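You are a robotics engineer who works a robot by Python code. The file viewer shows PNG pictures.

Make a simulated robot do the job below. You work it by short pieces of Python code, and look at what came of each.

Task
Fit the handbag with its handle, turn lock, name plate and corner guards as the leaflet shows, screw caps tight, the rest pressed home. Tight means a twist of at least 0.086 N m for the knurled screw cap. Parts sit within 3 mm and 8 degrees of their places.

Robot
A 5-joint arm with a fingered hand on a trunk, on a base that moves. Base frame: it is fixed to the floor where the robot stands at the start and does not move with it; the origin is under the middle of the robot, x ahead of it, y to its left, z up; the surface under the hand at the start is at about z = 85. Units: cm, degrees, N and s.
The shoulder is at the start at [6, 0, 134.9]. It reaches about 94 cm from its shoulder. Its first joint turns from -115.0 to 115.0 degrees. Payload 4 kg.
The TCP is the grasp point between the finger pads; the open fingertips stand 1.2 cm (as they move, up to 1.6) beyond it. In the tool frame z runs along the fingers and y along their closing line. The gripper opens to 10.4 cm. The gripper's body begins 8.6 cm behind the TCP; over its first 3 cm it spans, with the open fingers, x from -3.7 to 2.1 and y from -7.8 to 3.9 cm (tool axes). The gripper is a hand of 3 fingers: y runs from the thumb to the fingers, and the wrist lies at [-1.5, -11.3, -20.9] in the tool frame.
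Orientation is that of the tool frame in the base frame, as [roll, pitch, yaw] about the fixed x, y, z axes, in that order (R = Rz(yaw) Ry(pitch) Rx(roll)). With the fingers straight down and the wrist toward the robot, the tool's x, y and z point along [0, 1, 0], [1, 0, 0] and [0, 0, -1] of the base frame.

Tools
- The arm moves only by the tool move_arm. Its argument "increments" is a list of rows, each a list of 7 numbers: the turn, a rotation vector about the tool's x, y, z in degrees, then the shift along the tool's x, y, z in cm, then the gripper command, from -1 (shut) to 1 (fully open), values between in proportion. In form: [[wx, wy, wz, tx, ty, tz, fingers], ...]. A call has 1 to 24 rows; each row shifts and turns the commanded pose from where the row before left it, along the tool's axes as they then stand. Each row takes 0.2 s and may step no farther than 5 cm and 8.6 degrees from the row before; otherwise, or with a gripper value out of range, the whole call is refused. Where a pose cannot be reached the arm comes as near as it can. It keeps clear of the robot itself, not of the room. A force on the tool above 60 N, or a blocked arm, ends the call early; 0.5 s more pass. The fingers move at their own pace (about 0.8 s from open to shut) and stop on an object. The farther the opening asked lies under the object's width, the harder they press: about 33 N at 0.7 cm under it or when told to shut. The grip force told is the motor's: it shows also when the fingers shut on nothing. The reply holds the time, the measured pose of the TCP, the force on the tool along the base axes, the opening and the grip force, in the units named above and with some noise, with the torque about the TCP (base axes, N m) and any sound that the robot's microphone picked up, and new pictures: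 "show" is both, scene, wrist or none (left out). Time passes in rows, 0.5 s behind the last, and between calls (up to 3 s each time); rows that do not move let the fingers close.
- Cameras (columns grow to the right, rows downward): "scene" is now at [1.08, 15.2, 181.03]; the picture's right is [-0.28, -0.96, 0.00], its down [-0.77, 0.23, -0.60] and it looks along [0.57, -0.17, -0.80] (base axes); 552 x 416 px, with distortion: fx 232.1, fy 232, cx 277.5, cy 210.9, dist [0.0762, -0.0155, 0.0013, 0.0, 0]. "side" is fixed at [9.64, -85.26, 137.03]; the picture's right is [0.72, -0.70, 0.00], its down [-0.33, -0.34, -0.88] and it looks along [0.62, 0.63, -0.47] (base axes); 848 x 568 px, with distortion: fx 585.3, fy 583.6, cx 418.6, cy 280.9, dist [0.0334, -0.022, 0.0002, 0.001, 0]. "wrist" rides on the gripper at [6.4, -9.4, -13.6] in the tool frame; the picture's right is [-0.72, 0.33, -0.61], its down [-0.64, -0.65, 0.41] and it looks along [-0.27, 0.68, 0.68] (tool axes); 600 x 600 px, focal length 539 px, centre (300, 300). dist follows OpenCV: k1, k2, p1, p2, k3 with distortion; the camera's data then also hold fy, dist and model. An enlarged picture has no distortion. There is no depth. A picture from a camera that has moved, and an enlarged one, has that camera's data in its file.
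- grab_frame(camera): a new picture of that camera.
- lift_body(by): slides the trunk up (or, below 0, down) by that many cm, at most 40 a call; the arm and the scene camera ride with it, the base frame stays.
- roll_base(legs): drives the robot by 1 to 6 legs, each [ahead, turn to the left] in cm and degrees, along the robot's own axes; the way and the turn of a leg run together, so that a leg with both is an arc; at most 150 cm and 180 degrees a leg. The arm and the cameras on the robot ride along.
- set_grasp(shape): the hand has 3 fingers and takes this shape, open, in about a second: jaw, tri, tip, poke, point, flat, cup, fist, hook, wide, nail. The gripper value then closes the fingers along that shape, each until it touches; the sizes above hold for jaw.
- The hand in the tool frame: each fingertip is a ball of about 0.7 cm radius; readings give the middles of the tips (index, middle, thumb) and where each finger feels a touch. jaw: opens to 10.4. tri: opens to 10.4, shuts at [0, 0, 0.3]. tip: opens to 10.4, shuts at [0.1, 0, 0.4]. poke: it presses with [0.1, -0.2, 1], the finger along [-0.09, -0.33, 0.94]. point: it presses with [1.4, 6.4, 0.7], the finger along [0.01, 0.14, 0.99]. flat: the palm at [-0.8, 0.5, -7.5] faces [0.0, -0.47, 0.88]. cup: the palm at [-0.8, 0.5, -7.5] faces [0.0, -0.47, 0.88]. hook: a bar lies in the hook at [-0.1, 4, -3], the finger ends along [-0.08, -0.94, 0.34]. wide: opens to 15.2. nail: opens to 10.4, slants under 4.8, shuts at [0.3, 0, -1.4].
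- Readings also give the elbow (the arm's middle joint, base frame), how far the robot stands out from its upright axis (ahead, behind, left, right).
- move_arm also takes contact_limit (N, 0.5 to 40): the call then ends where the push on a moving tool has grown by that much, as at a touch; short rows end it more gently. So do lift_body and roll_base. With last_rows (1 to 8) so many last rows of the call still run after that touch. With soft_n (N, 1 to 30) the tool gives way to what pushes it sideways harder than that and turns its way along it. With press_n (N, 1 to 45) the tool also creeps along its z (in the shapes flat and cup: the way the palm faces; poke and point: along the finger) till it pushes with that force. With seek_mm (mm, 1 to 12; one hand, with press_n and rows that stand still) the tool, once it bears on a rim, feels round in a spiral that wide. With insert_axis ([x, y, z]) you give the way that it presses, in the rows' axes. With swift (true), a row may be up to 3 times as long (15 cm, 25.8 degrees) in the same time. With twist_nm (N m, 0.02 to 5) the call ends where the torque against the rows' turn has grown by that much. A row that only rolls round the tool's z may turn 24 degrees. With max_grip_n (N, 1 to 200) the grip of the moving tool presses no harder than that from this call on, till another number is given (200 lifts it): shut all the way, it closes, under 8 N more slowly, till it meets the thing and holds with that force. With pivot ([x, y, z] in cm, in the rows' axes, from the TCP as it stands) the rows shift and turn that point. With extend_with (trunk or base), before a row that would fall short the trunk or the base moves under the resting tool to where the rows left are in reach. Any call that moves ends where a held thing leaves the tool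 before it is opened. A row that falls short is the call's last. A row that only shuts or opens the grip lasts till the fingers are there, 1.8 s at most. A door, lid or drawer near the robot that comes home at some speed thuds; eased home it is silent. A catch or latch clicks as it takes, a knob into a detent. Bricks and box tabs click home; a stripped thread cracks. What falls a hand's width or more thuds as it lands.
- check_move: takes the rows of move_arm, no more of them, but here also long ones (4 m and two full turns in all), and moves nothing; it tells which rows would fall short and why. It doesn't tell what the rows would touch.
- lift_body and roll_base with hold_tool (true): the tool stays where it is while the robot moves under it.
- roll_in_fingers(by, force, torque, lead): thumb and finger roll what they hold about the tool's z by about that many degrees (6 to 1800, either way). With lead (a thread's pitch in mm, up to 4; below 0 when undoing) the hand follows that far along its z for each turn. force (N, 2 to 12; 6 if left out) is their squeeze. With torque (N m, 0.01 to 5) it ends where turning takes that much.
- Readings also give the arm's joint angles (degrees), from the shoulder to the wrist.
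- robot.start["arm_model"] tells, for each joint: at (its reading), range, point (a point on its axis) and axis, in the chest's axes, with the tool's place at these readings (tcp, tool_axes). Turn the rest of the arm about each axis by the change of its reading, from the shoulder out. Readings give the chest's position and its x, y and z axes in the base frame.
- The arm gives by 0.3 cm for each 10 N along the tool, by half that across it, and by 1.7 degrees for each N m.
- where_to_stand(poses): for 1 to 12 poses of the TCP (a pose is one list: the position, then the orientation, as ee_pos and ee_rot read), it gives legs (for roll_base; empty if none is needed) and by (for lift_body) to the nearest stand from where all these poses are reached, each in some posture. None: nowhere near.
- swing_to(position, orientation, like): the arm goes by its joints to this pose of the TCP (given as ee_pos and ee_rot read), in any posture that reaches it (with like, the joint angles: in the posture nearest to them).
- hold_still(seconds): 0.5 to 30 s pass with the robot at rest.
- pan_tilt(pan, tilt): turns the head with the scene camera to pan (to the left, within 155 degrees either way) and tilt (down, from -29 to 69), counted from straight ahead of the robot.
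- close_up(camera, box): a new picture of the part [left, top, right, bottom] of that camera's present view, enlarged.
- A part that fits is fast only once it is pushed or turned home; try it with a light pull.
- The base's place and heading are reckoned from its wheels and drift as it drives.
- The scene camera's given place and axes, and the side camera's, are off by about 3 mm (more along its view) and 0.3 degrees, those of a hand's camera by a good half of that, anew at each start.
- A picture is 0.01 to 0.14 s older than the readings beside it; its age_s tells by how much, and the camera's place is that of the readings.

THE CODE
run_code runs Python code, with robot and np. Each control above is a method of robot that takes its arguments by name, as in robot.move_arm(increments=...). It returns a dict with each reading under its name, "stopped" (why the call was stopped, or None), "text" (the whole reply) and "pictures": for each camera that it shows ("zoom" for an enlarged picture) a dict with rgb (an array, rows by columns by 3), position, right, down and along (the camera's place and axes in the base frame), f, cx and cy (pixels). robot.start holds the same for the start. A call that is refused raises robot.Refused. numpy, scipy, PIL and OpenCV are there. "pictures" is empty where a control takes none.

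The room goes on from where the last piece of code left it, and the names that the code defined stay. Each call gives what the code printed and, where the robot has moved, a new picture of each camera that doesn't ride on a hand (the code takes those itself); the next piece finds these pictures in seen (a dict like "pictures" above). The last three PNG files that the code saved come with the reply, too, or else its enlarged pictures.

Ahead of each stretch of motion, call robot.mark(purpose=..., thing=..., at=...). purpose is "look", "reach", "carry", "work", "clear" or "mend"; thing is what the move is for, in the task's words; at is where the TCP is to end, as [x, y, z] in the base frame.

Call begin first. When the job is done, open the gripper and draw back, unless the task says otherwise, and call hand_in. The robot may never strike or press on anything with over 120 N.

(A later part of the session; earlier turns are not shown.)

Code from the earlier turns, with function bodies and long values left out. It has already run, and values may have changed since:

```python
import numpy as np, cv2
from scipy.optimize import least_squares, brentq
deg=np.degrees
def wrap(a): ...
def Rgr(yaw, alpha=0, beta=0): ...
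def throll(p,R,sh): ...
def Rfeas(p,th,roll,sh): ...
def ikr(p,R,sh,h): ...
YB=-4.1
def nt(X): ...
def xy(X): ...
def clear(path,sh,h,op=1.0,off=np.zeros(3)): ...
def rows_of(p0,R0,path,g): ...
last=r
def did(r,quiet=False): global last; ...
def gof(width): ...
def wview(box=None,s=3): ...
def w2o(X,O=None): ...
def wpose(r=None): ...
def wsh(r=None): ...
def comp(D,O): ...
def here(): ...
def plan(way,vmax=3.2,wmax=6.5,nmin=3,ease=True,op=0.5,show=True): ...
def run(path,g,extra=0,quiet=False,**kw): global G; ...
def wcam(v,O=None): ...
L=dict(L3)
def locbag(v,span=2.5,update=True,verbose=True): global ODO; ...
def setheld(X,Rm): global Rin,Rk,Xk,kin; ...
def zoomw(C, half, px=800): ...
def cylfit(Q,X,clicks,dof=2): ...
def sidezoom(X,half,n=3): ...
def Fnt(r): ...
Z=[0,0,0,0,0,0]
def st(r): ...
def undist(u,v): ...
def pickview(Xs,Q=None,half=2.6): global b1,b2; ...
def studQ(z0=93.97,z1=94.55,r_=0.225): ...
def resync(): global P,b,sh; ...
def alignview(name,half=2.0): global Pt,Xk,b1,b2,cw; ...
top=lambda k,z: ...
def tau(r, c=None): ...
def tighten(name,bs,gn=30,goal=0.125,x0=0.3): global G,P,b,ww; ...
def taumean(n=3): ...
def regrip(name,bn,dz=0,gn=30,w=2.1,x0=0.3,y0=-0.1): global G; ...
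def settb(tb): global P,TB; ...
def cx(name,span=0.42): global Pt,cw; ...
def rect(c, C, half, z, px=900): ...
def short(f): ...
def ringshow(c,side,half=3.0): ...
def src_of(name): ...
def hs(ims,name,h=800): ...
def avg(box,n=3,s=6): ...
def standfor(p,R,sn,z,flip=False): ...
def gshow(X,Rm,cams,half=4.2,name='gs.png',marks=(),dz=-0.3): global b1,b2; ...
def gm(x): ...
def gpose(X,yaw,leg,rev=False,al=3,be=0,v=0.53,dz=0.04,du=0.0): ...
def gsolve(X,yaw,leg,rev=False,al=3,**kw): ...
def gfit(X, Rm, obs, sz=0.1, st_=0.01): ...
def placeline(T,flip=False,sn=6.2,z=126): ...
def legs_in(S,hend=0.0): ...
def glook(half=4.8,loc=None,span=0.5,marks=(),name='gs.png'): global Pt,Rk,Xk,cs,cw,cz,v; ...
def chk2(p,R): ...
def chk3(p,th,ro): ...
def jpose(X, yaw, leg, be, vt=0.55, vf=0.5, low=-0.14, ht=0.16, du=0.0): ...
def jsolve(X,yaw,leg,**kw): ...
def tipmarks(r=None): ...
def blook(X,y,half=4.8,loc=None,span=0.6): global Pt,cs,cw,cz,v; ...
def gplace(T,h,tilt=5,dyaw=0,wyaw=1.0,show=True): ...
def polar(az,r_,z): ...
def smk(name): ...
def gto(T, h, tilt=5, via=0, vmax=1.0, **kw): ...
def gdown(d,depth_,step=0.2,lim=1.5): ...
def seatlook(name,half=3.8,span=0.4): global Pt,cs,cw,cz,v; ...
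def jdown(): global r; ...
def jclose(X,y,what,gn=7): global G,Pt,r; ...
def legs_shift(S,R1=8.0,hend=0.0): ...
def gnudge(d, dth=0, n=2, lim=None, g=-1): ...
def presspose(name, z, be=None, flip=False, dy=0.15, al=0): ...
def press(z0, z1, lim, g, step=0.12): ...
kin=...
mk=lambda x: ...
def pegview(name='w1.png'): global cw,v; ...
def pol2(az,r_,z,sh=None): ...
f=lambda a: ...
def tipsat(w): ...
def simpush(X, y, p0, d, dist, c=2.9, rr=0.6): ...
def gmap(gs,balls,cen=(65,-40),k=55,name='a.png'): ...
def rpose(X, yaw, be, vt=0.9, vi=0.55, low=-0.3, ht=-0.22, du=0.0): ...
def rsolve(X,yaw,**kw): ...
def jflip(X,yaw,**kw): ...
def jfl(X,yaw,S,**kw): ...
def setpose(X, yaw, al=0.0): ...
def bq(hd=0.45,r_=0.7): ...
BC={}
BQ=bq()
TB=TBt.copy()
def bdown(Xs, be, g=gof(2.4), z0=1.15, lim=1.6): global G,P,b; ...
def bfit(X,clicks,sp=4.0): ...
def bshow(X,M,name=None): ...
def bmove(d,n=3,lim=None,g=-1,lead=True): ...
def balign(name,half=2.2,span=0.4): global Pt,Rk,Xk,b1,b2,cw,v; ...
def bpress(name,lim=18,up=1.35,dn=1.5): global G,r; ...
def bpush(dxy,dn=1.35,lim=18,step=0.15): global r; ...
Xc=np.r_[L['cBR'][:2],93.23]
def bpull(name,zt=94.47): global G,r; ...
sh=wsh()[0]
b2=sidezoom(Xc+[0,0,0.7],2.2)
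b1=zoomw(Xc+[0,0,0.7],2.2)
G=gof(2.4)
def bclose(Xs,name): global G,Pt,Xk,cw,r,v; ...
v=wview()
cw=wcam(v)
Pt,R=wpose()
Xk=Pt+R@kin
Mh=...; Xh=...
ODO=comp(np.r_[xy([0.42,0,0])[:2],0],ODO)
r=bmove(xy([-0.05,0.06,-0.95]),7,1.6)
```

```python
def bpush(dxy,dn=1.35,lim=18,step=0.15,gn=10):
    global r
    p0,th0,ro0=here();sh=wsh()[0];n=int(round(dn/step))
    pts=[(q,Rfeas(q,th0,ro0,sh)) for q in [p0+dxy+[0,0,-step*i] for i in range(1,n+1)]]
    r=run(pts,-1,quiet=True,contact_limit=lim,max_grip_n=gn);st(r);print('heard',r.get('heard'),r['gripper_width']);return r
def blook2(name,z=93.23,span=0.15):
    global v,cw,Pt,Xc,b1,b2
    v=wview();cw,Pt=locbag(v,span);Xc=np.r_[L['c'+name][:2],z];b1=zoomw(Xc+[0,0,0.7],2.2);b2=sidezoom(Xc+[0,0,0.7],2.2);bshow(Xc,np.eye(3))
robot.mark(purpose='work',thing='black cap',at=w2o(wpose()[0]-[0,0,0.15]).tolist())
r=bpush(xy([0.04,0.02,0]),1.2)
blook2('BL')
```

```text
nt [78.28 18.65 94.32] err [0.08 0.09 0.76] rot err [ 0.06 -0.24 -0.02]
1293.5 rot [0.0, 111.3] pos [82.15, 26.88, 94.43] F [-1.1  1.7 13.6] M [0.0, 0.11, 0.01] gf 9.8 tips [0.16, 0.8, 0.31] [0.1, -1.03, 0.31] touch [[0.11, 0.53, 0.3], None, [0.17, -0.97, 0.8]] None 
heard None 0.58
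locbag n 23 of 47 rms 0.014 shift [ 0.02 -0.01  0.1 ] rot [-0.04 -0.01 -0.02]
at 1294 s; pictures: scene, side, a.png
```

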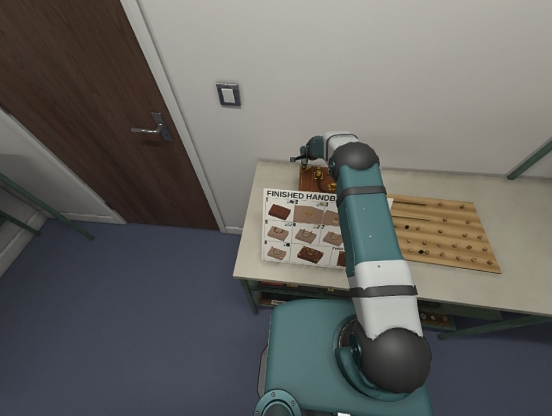

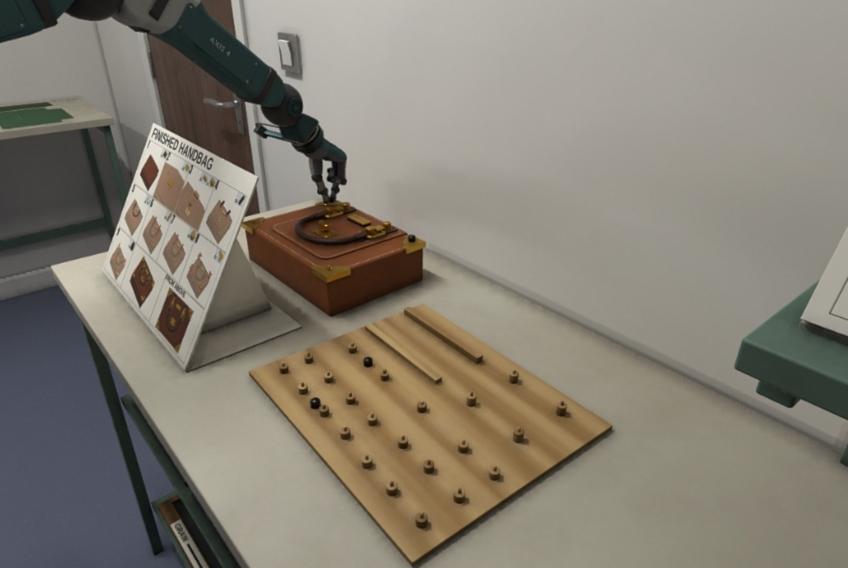

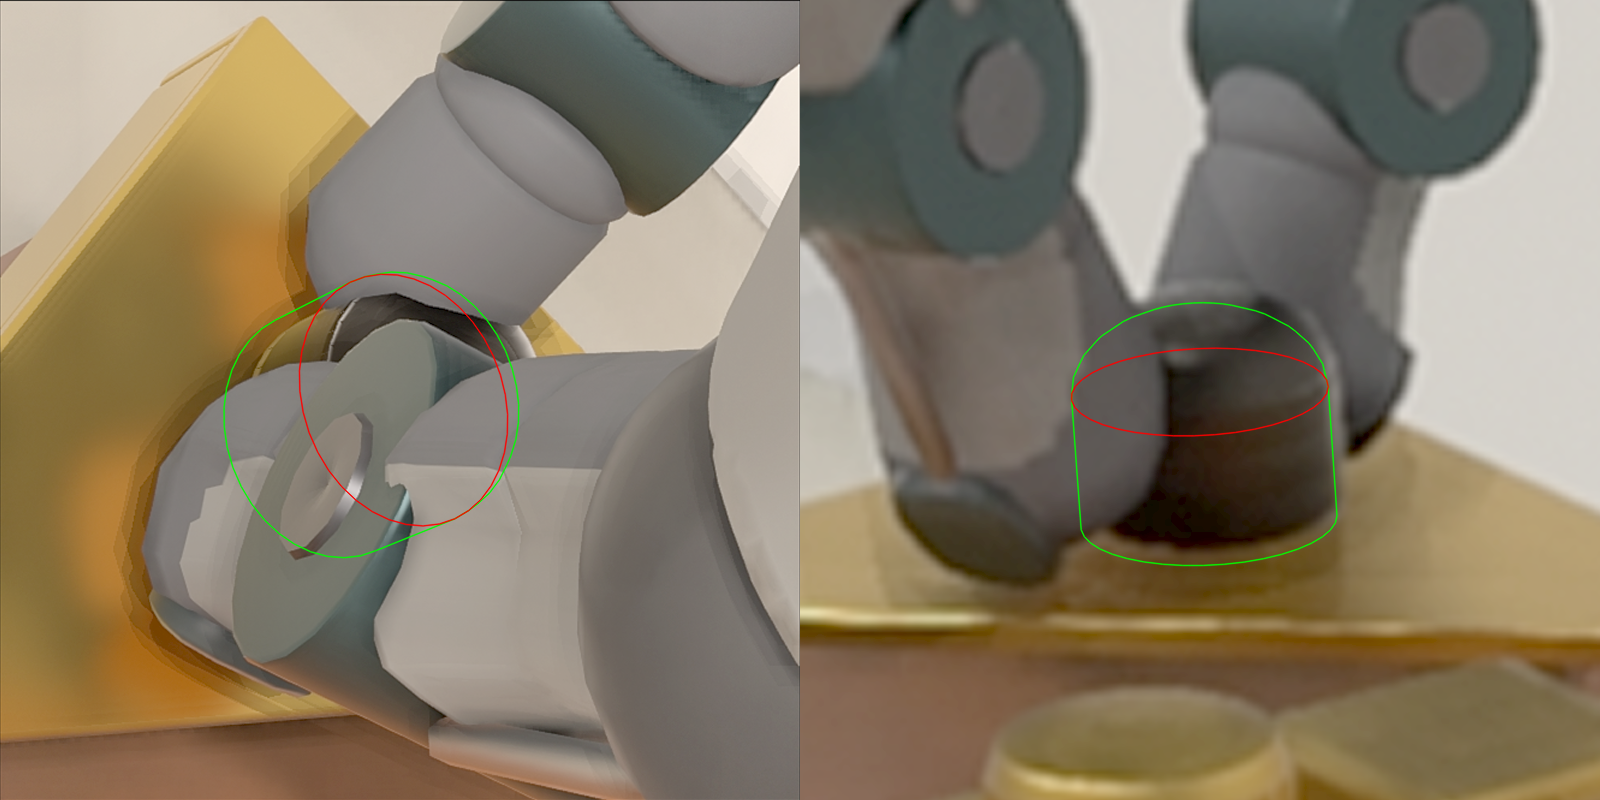

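```python
def btop(name,slack=0.0,ztop=95.7):
    # let go, rise, shut the tips over the dome; slack: how far the commanded pose lies under the measured one
    global G,r
    p0,th0,ro0=here();sh=wsh()[0];R=Rfeas(p0,th0,ro0,sh);mk_=lambda qs:[(q,Rfeas(q,th0,ro0,sh)) for q in qs]
    d=(L['c'+name]-(Pt+R@np.array([0.07,-0.03,0.3])))*[1,1,0];up=ztop-Pt[2];print('shift',nt(d).round(2),'up',round(up,2))
    robot.mark(purpose='work',thing='black cap',at=w2o(p0+d+[0,0,up-0.45]).tolist())
    r=run(mk_([p0+[0,0,slack*0.6],p0+[0,0,slack+0.1],p0+d*0.3+[0,0,slack+0.6]]),gof(2.3),quiet=True,max_grip_n=6);st(r)
    p1=wpose()[0];q=p0+d+[0,0,up]
    r=run(mk_([p1*0.3+q*0.7,q]),[gof(1.5),-1],quiet=True,extra=1);st(r);print(r['gripper_width'])
btop('BL',slack=0.76)
blook2('BL',93.37);print(nt(Pt+wpose()[1]@np.array([0.07,-0.03,0.3])-L['cBL']))
```

```text
shift [-0.14 -0.19  0.  ] up 1.28
  nt [78.3  18.44 94.8 ] err [ 0.04 -0.14 -0.88] rot err [-0.09  0.29 -0.  ]
1294.6 rot [0.1, 111.1] pos [82.27, 26.65, 94.71] F [-0.1  0.3 -0.3] M [-0.01, 0.01, -0.01] gf 0.0 tips [0.11, 1.89, 0.44] [-0.04, -2.08, 0.27] touch None None 
  nt [78.09 18.58 95.7 ] err [-0.07  0.13  0.1 ] rot err [ 0.   -0.2   0.28]
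1295.7 rot [0.0, 111.4] pos [82.02, 26.77, 95.65] F [ 0.1 -0.4  0.2] M [-0.01, -0.02, 0.01] gf 1.1 tips [0.06, 0.82, 0.42] [0.02, -0.61, 0.29] touch None None 
0.0
locbag n 29 of 59 rms 0.013 shift [-0.02 -0.    0.06] rot [-0.02 -0.01 -0.09]
[-0.09  0.13  1.58]
at 1296 s; pictures: scene, side, a.png
```

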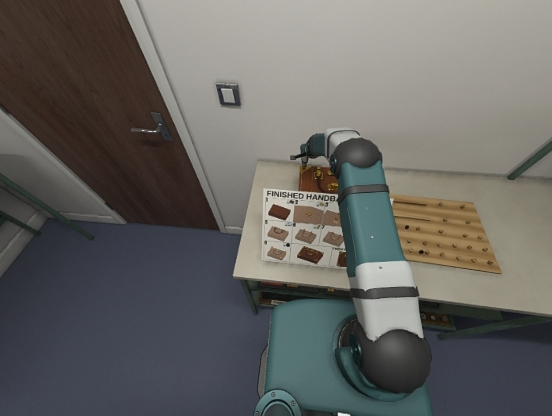

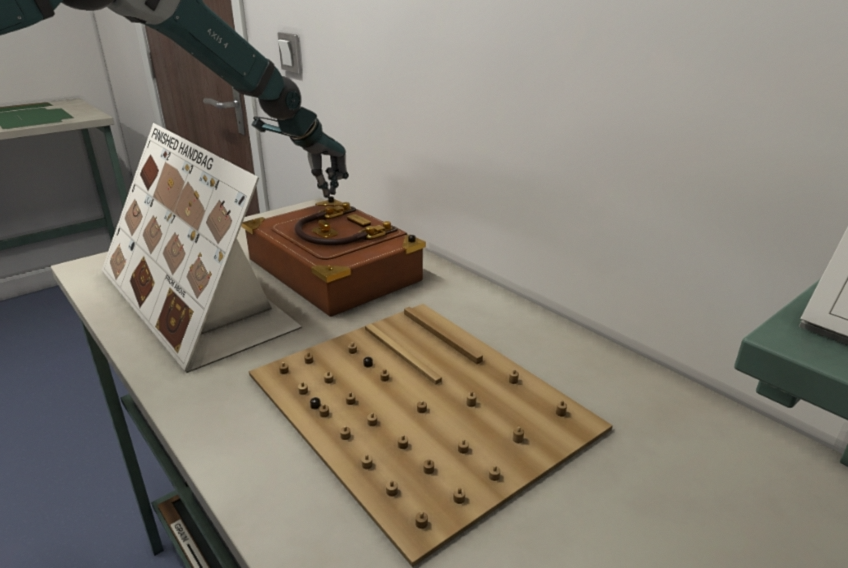

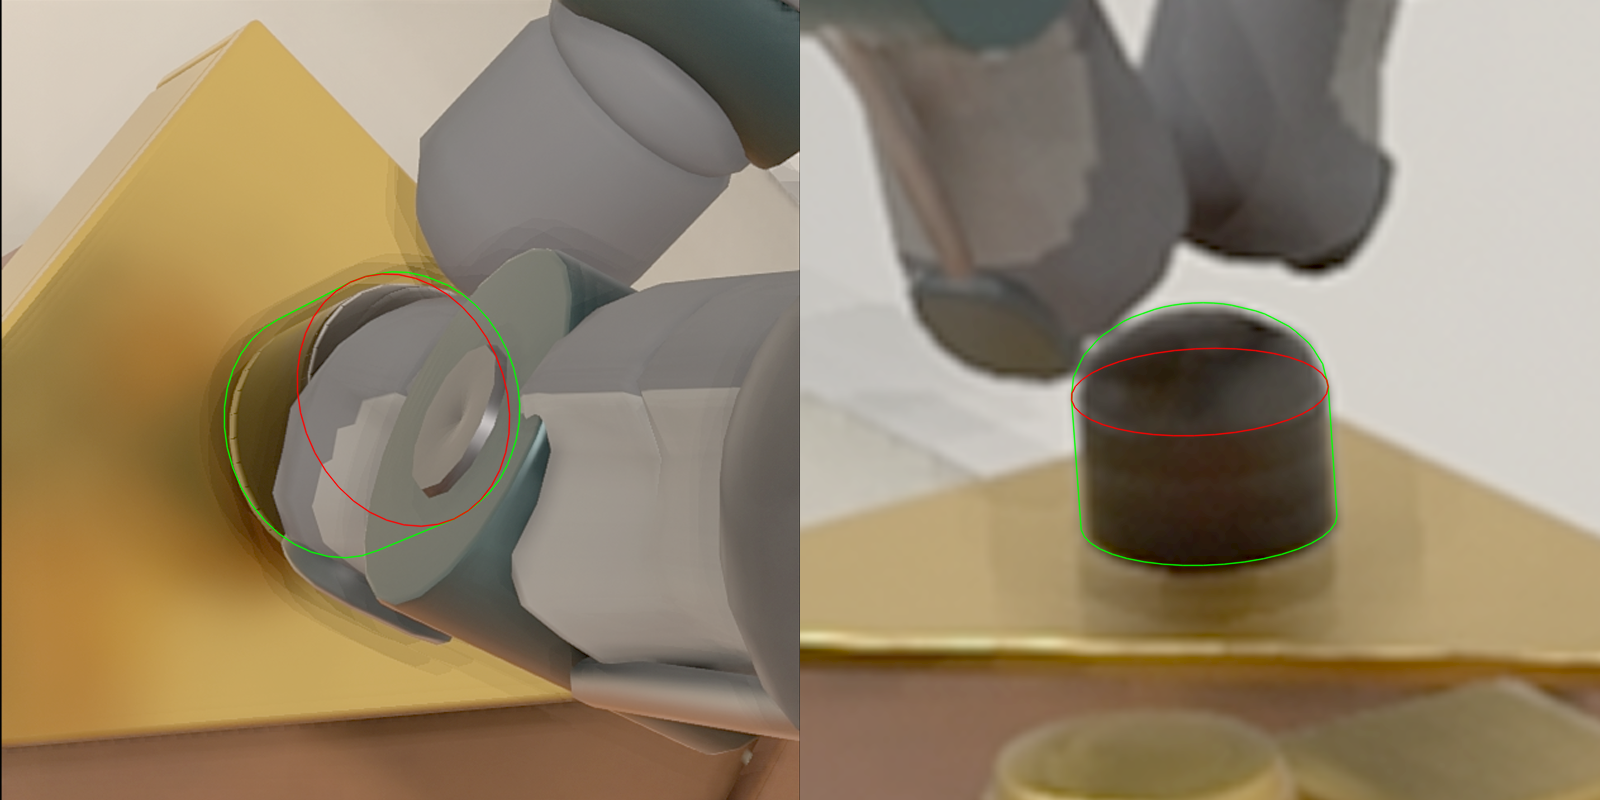

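```python
r=bpush(xy([0.06,-0.17,0]),1.65,gn=6)
blook2('BL')
```

```text
STOPPED stopped in row 11: the force on the tool changed by as much as was asked; the commanded pose now lies on the row's line, as far along as the tool got
  nt [78.33 18.32 95.45] err [ 0.21 -0.09  1.4 ] rot err [-0.02 -0.22 -0.06]
1298.5 rot [0.1, 111.2] pos [82.3, 26.64, 95.41] F [-0.3  1.9  3.7] M [-0.02, 0.02, 0.02] gf 5.9 tips [0.18, 0.55, 0.33] [0.02, -0.61, 0.29] touch None stopped in row 11: the force on the tool changed by as much as was asked; the commanded pose now lies on the row's line, as far along as the tool got snap
heard snap 0.0
locbag n 28 of 54 rms 0.014 shift [-0.04  0.06  0.06] rot [-0.01 -0.    0.11]
at 1298 s; pictures: scene, side, a.png
```

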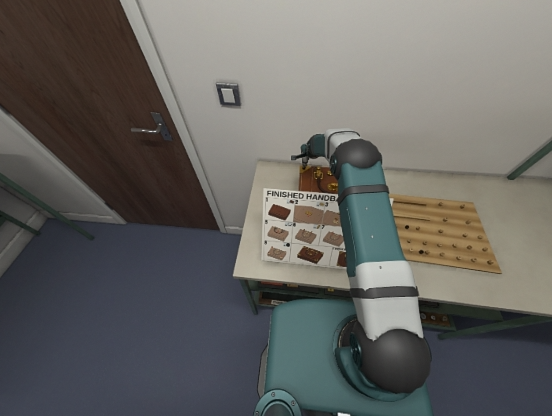

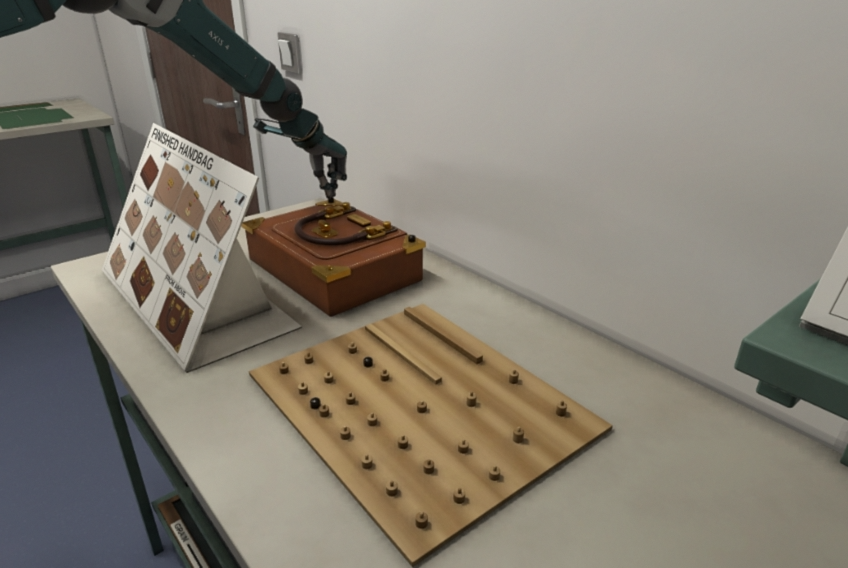

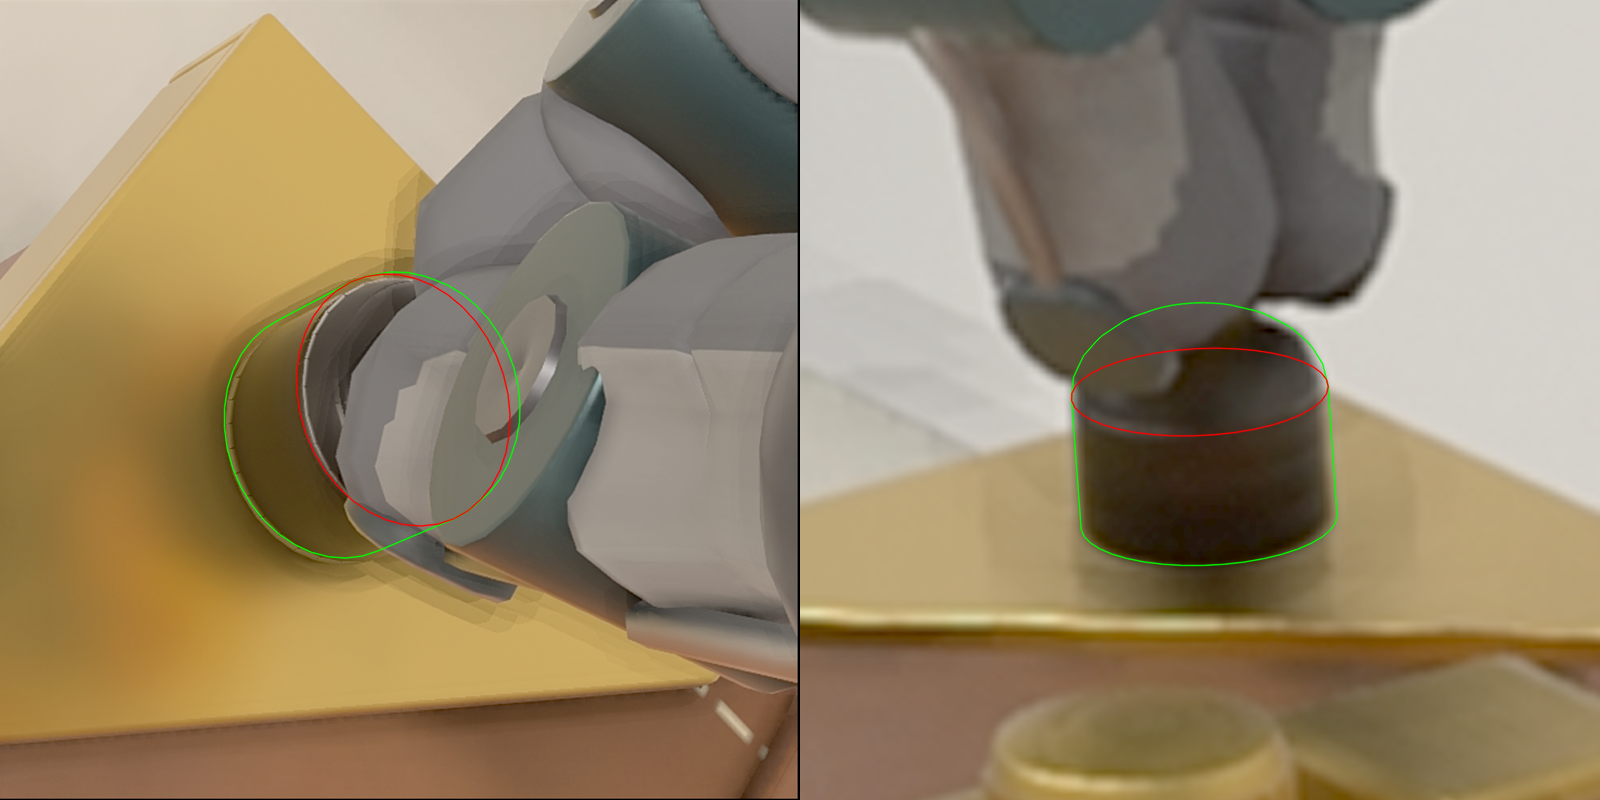

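```python
def bpull(name,zt=94.6,up=0.3):
    global r,G
    p0,th0,ro0=here();sh=wsh()[0];R=Rfeas(p0,th0,ro0,sh);mk_=lambda qs:[(q,Rfeas(q,th0,ro0,sh)) for q in qs]
    defl=xy(Fnt(last))*[0.05,0.05,0.05]       # the arm's give under the push that is left
    d=(L['c'+name]-(Pt+R@np.array([0.05,-0.06,0.35])))*[1,1,0]+defl*[1,1,0];dz=zt-Pt[2]+defl[2];q1=p0+d+[0,0,dz]
    robot.mark(purpose='work',thing='black cap',at=w2o(q1).tolist())
    r=run(mk_([p0+[0,0,0.25],p0+d+[0,0,0.25],p0+d+[0,0,dz*0.4],p0+d+[0,0,dz*0.8],q1]),gof(2.2),quiet=True,contact_limit=6,max_grip_n=7);st(r)
    r=did(robot.move_arm(increments=[Z+[-1]],max_grip_n=7),True);G=-1;st(r);F0=Fnt(r);up=up+0.05*max(0,F0[2])
    p0=wpose()[0];r=run(mk_([p0+[0,0,z*up] for z in (0.33,0.67,1,1,1)]),-1,quiet=True);st(r);print('pull',Fnt(r),r['gripper_width'])
bpull('BL')
blook2('BL')
```

```text
nt [77.94 18.53 94.51] err [-0.22 -0.04 -0.22] rot err [ 0.09  0.23 -0.14]
1300.0 rot [0.0, 111.2] pos [81.98, 26.69, 94.56] F [0.4 0.2 0.2] M [-0.01, 0.0, 0.02] gf 0.1 tips [-0.02, 1.79, 0.37] [0.05, -1.9, 0.26] touch None None 
1301.3 rot [0.0, 111.2] pos [81.96, 26.69, 94.58] F [0.1 0.4 0.1] M [-0.03, 0.01, -0.05] gf 3.5 tips [-0.02, 1.42, 0.42] [-0.01, -1.24, 0.37] touch [[-0.15, 0.73, 0.38], None, [0.0, -0.51, 0.38]] None 
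  nt [77.95 18.53 94.75] err [ 0.   -0.01 -0.13] rot err [ 0.1   0.17 -0.13]
1302.7 rot [0.0, 111.2] pos [81.96, 26.65, 94.75] F [ 0.7  1.3 -2.7] M [-0.03, 0.0, -0.06] gf 6.7 tips [0.02, 1.31, 0.34] [0.02, -1.03, 0.34] touch [[-0.18, 0.73, 0.35], None, [-0.13, -0.43, 0.27]] None 
pull [ 0.7  1.3 -2.7] 0.89
locbag n 26 of 50 rms 0.011 shift [0.02 0.04 0.04] rot [-0.01 -0.    0.06]
at 1303 s; pictures: scene, side, a.png
```

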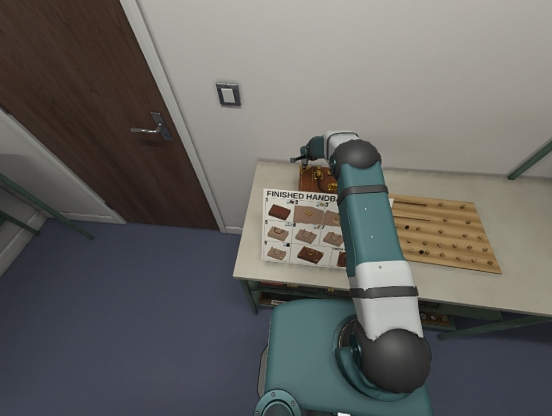

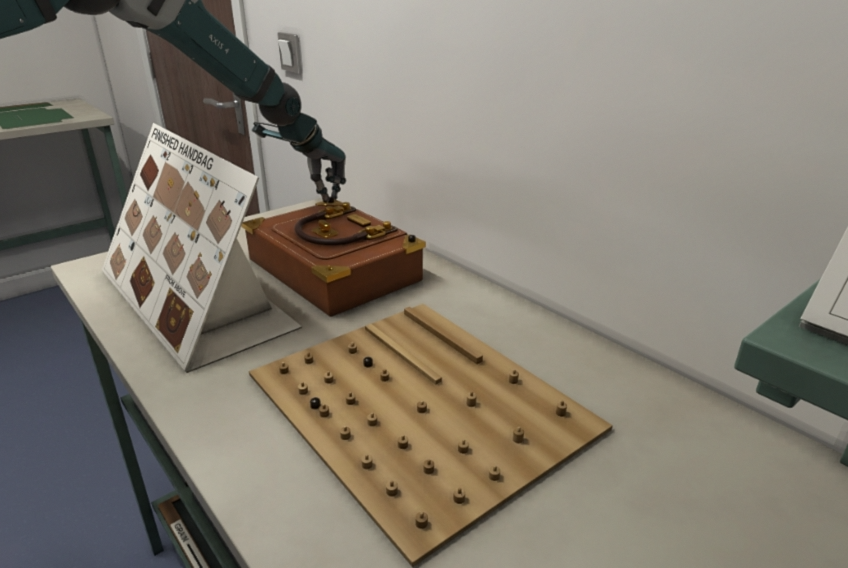

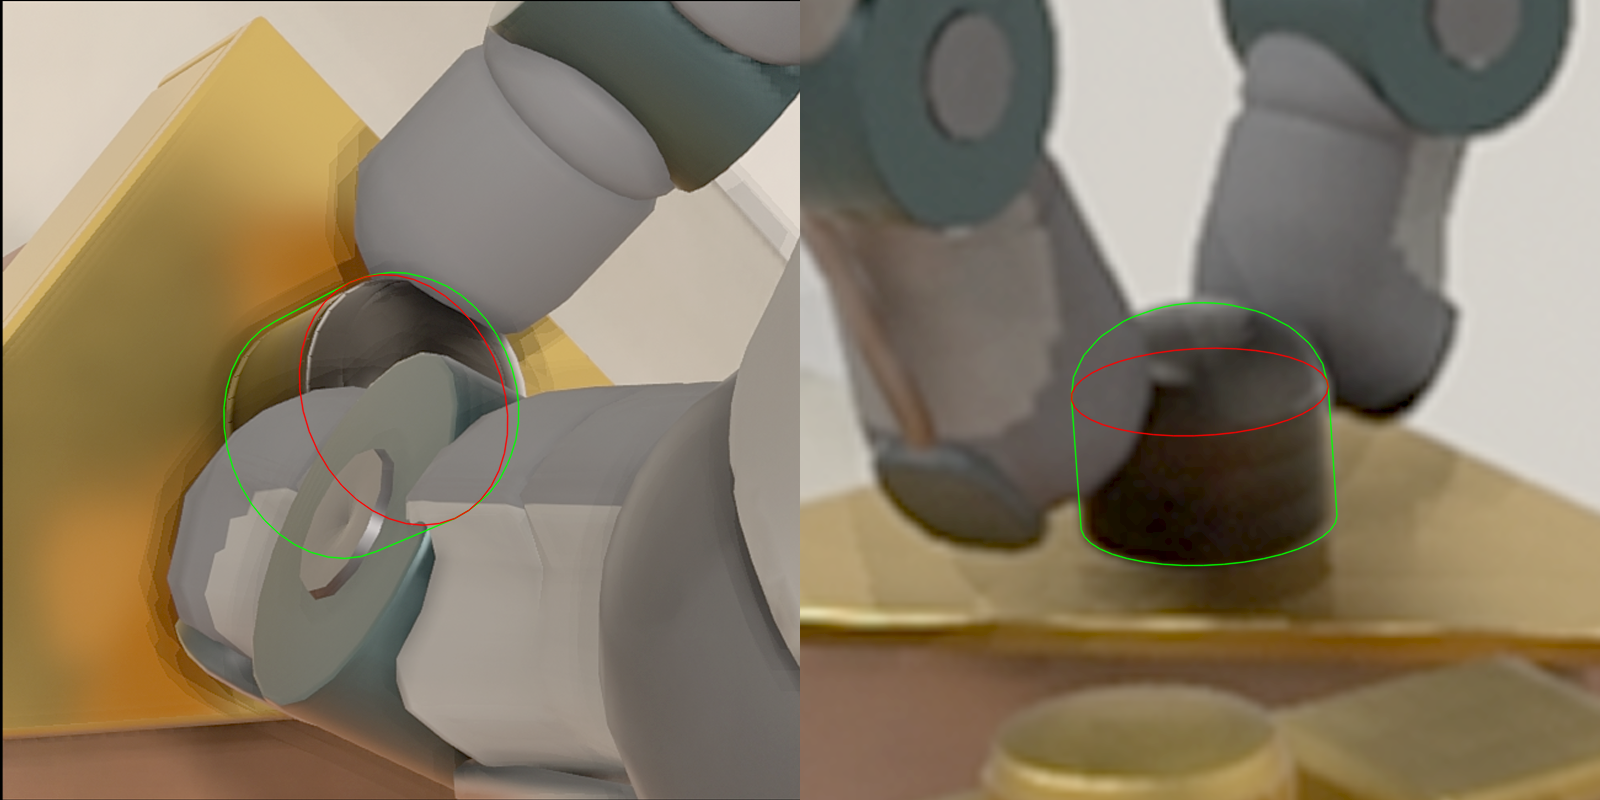

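```python
def bpose(Pw,be,al=0,flip=False,tb=None):
    S=wsh()[0];tb=TB if tb is None else tb;a0=deg(np.arctan2(*(Pw-S)[[1,0]]))+(180 if flip else 0)
    f=lambda y:(lambda R:throll(Pw-R@tb,R,S)[2])(Rgr(y,al,be));y=brentq(f,a0-50,a0+50);R=Rgr(y,al,be);p=Pw-R@tb;th,ro,_=throll(p,R,S);return p,th,ro,R,wrap(y-YB)
for nm in ('FR','FL'):
    for al in (0,1.5,2.5,3.5):
        p,th,ro,R,y=bpose(np.r_[L['c'+nm][:2],94.2],5.8,al,True);print(nm,al,round(th,1),round(ro,1),round(y,1),ikr(p,R,*wsh())['D'].round(1),clear([(p,R)],*wsh(),0.2))
p,th,ro,R,y=bpose(BC['b2']+[0,0,1],5.8,0,True);print('b2',round(th,1),round(ro,1),round(y,1),ikr(p,R,*wsh())['D'].round(1),clear([(p,R)],*wsh(),0.2))
Xs=BC['b1']+xy([-0.4,-0.15,0.12]);ph,thh,roh,R,y=bpose(Xs+[0,0,2.6],5.8,0);print(y)
p0,th0,ro0=here()
way=[(p0+[0,0,2.6],th0,ro0),(xy([78.2,12,100]),th0,ro0),(xy([76.5,-8,100.3]),th0,ro0-2),(xy([66,-22,97]),thh,roh),(ph+xy([1.2,0.3,2.5]),thh,roh),(ph,thh,roh)]
path=plan(way,vmax=3.6,op=0.25)
```

```text
FR 0 -37.4 170.4 175.1 67.9 {'fore': 6.7, 'upper': 13.7, 'hand': 10.9, 'cam': 19.1, 'tip': 16.0, 'fing': 10.6}
FR 1.5 -35.9 170.1 175.4 67.3 {'fore': 7.3, 'upper': 14.9, 'hand': 10.6, 'cam': 18.7, 'tip': 16.0, 'fing': 10.5}
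FR 2.5 -34.9 169.8 175.5 66.9 {'fore': 7.8, 'upper': 15.7, 'hand': 10.5, 'cam': 18.5, 'tip': 16.1, 'fing': 10.4}
FR 3.5 -33.9 169.6 175.7 66.5 {'fore': 8.0, 'upper': 16.4, 'hand': 10.3, 'cam': 18.2, 'tip': 16.1, 'fing': 10.3}
FL 0 -37.4 170.4 -157.2 67.7 {'fore': 6.6, 'upper': 14.3, 'hand': 10.5, 'cam': 19.9, 'tip': 15.4, 'fing': 10.6}
FL 1.5 -35.9 170.1 -156.9 67.1 {'fore': 7.3, 'upper': 15.4, 'hand': 10.3, 'cam': 19.5, 'tip': 15.4, 'fing': 10.5}
FL 2.5 -34.9 169.8 -156.7 66.7 {'fore': 7.5, 'upper': 16.1, 'hand': 10.1, 'cam': 19.3, 'tip': 15.4, 'fing': 10.4}
FL 3.5 -33.9 169.6 -156.5 66.3 {'fore': 7.8, 'upper': 16.8, 'hand': 10.0, 'cam': 19.0, 'tip': 15.4, 'fing': 10.3}
b2 -37.4 170.4 148.0 64.7 {'fore': 13.9, 'upper': 19.9, 'hand': 16.7, 'cam': 27.3, 'tip': 18.0, 'fing': 15.7}
-24.896241262698226
rows 20 clear {'fore': 6.6, 'upper': 22.0, 'hand': 6.8, 'cam': 4.3, 'tip': 20.5, 'fing': 16.5} qmin [ -9.  51.  66. -16. -10.  49.] qmax [ 33.4  64.  102.9  14.2  -0.   62.2]
at 1303 s; pictures: none, as the robot has not moved
```

```python
ODOBL=ODO.copy()
robot.mark(purpose='clear',thing='black cap',at=w2o(wpose()[0]+[0,0,3]).tolist())
r=did(robot.move_arm(increments=[Z+[gof(2.4)]],max_grip_n=5),True);G=gof(2.4)
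p0,th0,ro0=here();way[0]=(p0+[0,0,2.6],th0,ro0);path=plan(way,vmax=3.6,op=0.25)
robot.mark(purpose='reach',thing='black cap',at=w2o(Xs+[0,0,1.3]).tolist())
r=run(path,gof(2.4),quiet=True,extra=1);st(r);print(r['fingertips'],r['gripper_width'])
v=wview();cw=wcam(v);pickview(Xs,BQ)
```

```text
rows 20 clear {'fore': 6.7, 'upper': 22.0, 'hand': 6.8, 'cam': 4.3, 'tip': 20.5, 'fing': 16.5} qmin [ -9.  52.  66. -16. -10.  49.] qmax [ 33.4  63.9 102.9  14.2  -0.   62.2]
  nt [ 55.51 -25.78  88.86] err [ 0.05 -0.05  0.09] rot err [-0.13 -0.05  0.09]
1308.6 rot [5.9, 76.5] pos [68.6, -21.17, 88.88] F [ 0.6 -0.6  1. ] M [0.0, 0.02, 0.02] gf 0.0 tips [0.01, 1.87, 0.41] [0.0, -2.0, 0.34] touch None None 
[[0.01, 1.87, 0.41], [-0.91, -0.41, -4.63], [0.0, -2.0, 0.34]] 2.3
at 1309 s; pictures: scene, side, a.png
```

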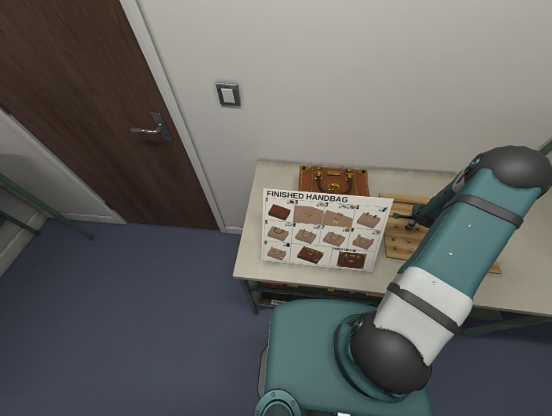

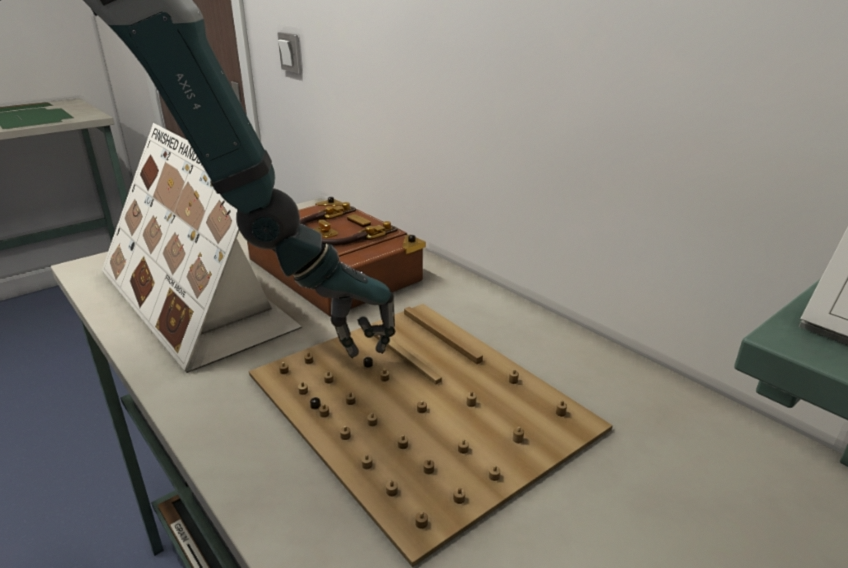

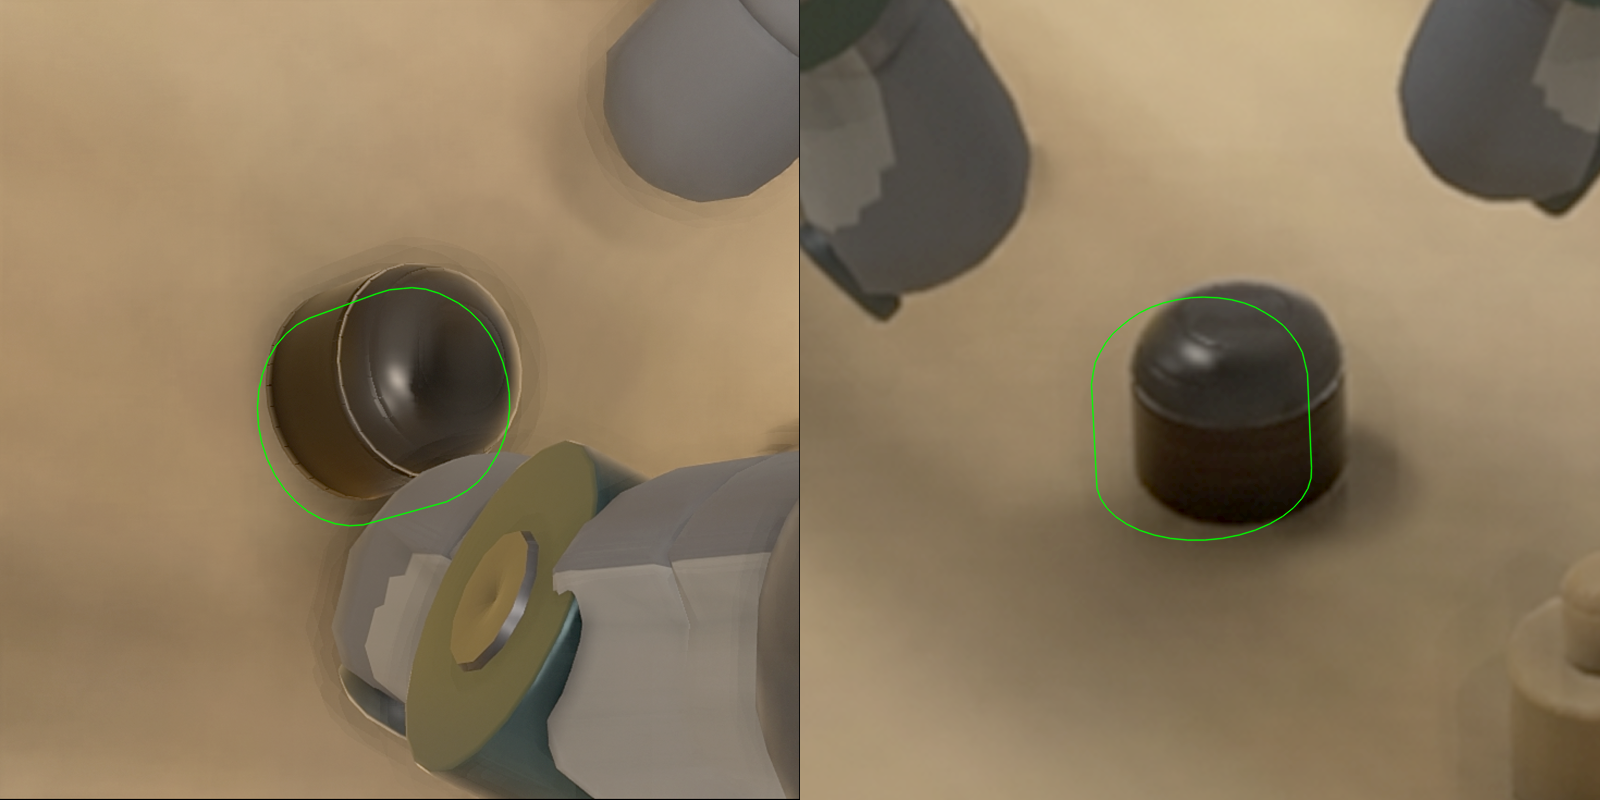

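```python
Xs=cylfit(BQ,Xs,[(b1,[(267,385),(280,447),(345,496),(290,315),(350,281),(415,263),(485,290),(522,370),(508,428)])])
def bdown2(Xs,be,al=-1.0,flip=False,g=gof(2.4),z0=1.05,lim=1.6):
    global r
    z1=wpose()[0][2]-0.42-Xs[2];zs=[z1*0.85+0.15*z0,z1*0.5+0.5*z0,z0+0.1,z0-0.03,z0-0.15,z0-0.26,z0-0.36]
    Q=[bpose(Xs+[0,0,z],be,al,flip) for z in zs]
    r=run([(q[0],q[3]) for q in Q],g,quiet=True,contact_limit=lim);st(r);p,R=wpose();print('pinch over cap',nt(p+R@TB-Xs).round(2),r['fingertips'])
bdown2(Xs,5.8)
v=wview();cw=wcam(v);pickview(Xs,BQ)
```

```text
cylfit [ 55.58 -25.78  85.75] [-0.01 -0.03  0.   -0.   -0.    0.   -0.01 -0.03 -0.01]
STOPPED stopped in row 7: the force on the tool changed by as much as was asked; the commanded pose now lies on the row's line, as far along as the tool got
  nt [ 55.66 -25.76  87.08] err [0.04 0.03 0.22] rot err [0.26 0.22 0.01]
1310.7 rot [5.6, 76.3] pos [68.78, -21.16, 87.05] F [ 0.  -0.4  0.6] M [-0.01, 0.01, -0.01] gf 0.1 tips [0.01, 1.87, 0.41] [0.0, -2.0, 0.34] touch [[0.32, 2.11, 1.31], None, [0.42, -2.45, 1.14]] stopped in row 7: the force on the tool changed by as much as was asked; the commanded pose now lies on the row's line, as far along as the tool got 
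pinch over cap [0.03 0.03 0.91] [[0.01, 1.87, 0.41], [-0.91, -0.41, -4.63], [0.0, -2.0, 0.34]]
at 1311 s; pictures: scene, side, a.png
```

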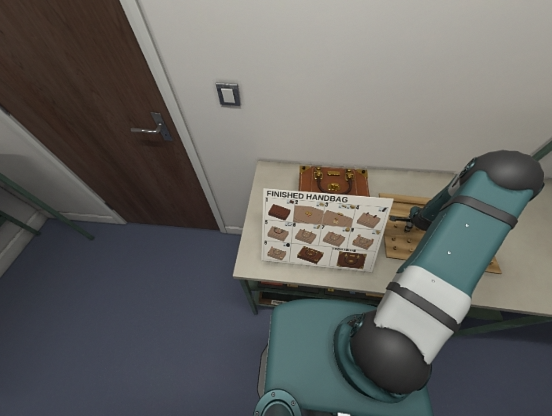

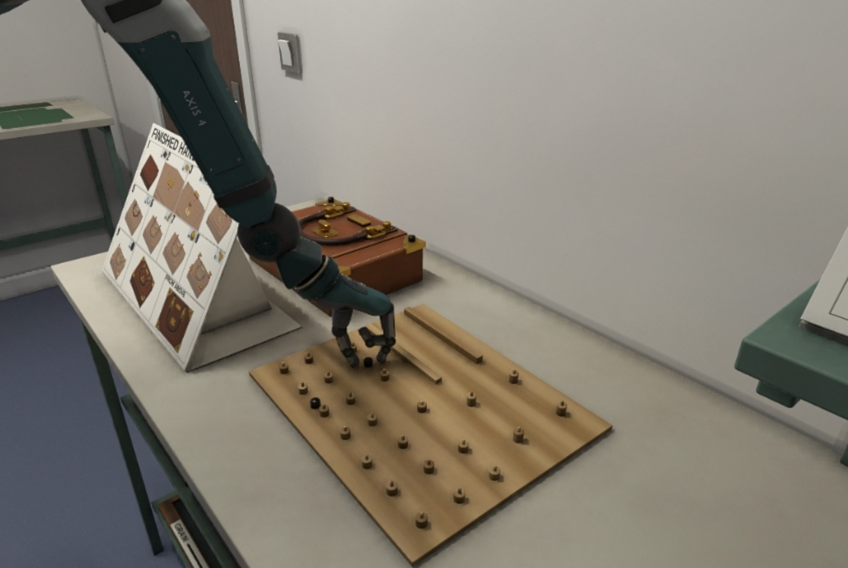

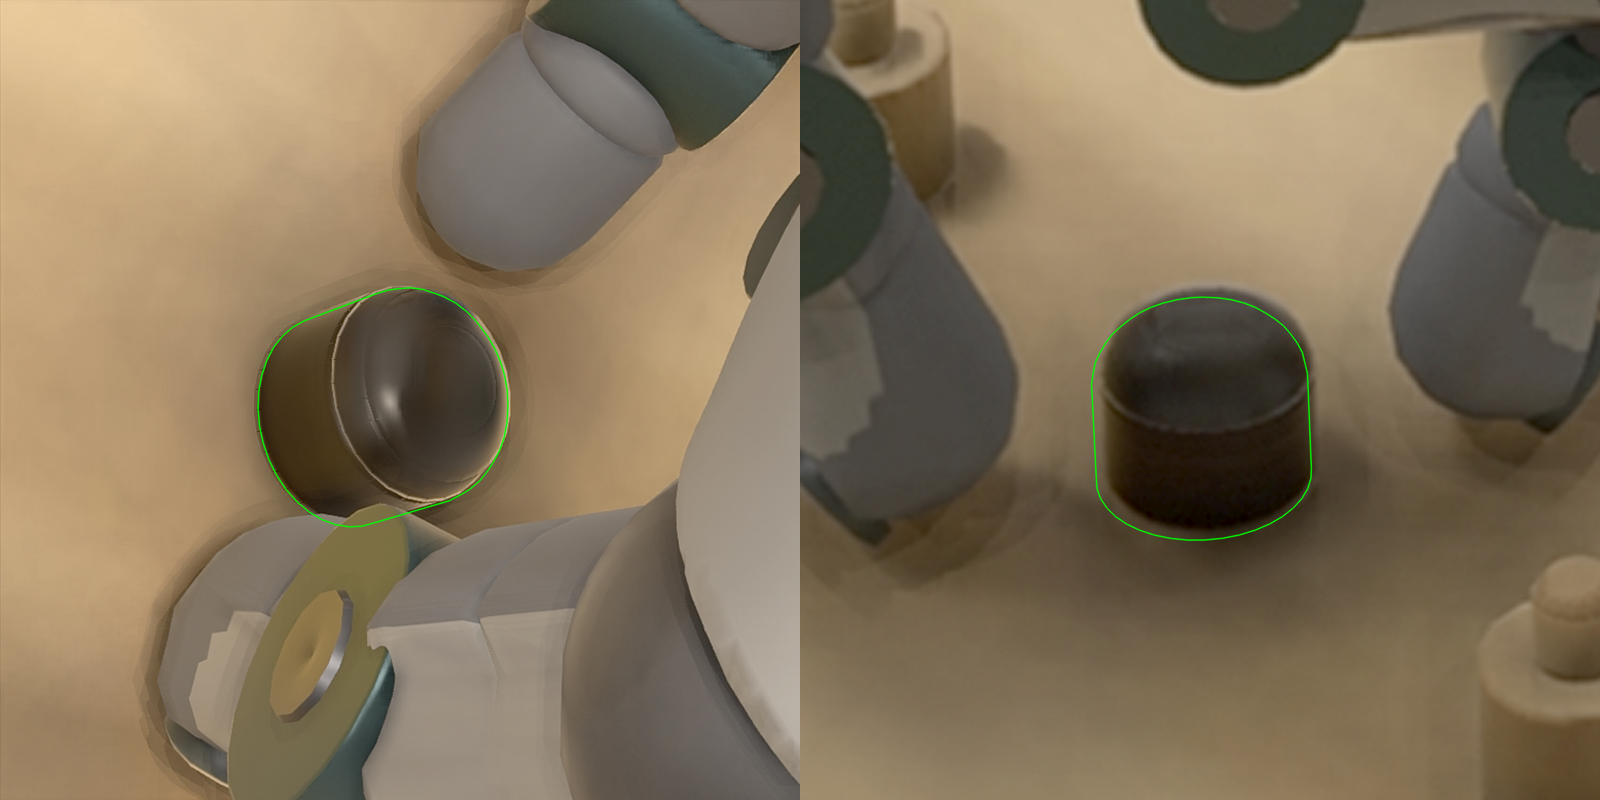

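```python
def bclose(Xs,name):
    global r,G,Pt,v,cw,Xk,sh
    sh=wsh()[0];p,R=wpose();e=R.T@(Xs-p-R@TB);dx=float(np.clip(e[0]-0.9*R[2,0]*-1*0,-0.2,0.2))
    e=(Xs-p-R@TB)*[1,1,0];ex=R[:,0]*[1,1,0];dx=float(e@ex);print('sideways',round(dx,2));rows=[Z+[gof(1.9)]]
    if abs(dx)>0.07:
        p0,th0,ro0=here();q=p0+ex*dx+[0,0,0.02];rows=rows_of(p0,Rfeas(p0,th0,ro0,sh),[(q,Rfeas(q,th0,ro0,sh))],gof(1.9))
    r=did(robot.move_arm(increments=rows+[Z+[-1]],max_grip_n=5),True);G=-1;st(r);print(r['gripper_width'],r['fingertips'])
    Pt,R=wpose();setheld(Pt+R@np.array([0.03,-0.07,0.35])-[0,0,0.93],np.eye(3));print(kin)
    t=r.get('touch')
    if t and t[0] and t[2] and r['fingertips'][0][1]-r['fingertips'][2][1]>2.2:
        robot.mark(purpose='carry',thing='black cap',at=w2o(np.r_[L['c'+name][:2],94.6]).tolist())
        r=bmove(np.array([0,0,1.4]),3);print(r['gripper_width'])
    v=wview();cw=wcam(v);Pt,R=wpose();Xk=Pt+R@kin;pickview(Xk,BQ)
bclose(Xs,'FR')
```

```text
sideways -0.04
1311.8 rot [5.7, 76.2] pos [68.79, -21.16, 87.04] F [-0.  -0.3  0.4] M [-0.01, -0.05, 0.01] gf 3.7 tips [0.13, 1.11, 0.32] [-0.04, -1.51, 0.11] touch [[0.0, 0.67, 0.24], None, [-0.03, -0.77, 0.26]] None 
1.7 [[0.13, 1.11, 0.32], [-0.85, -0.43, -5.34], [-0.04, -1.51, 0.11]]
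[ 0.12 -0.08  1.28]
  nt [ 55.58 -25.71  88.49] err [-0.13  0.07 -0.01] rot err [-0.06  0.04  0.05]
1312.8 rot [5.8, 76.2] pos [68.61, -21.1, 88.48] F [0.6 0.1 0.1] M [0.0, 0.02, 0.02] gf 4.2 tips [0.13, 1.11, 0.32] [0.15, -1.33, 0.15] touch [[-0.01, 0.57, 0.24], None, [-0.02, -0.84, 0.3]] None 
1.67
at 1313 s; pictures: scene, side, a.png
```

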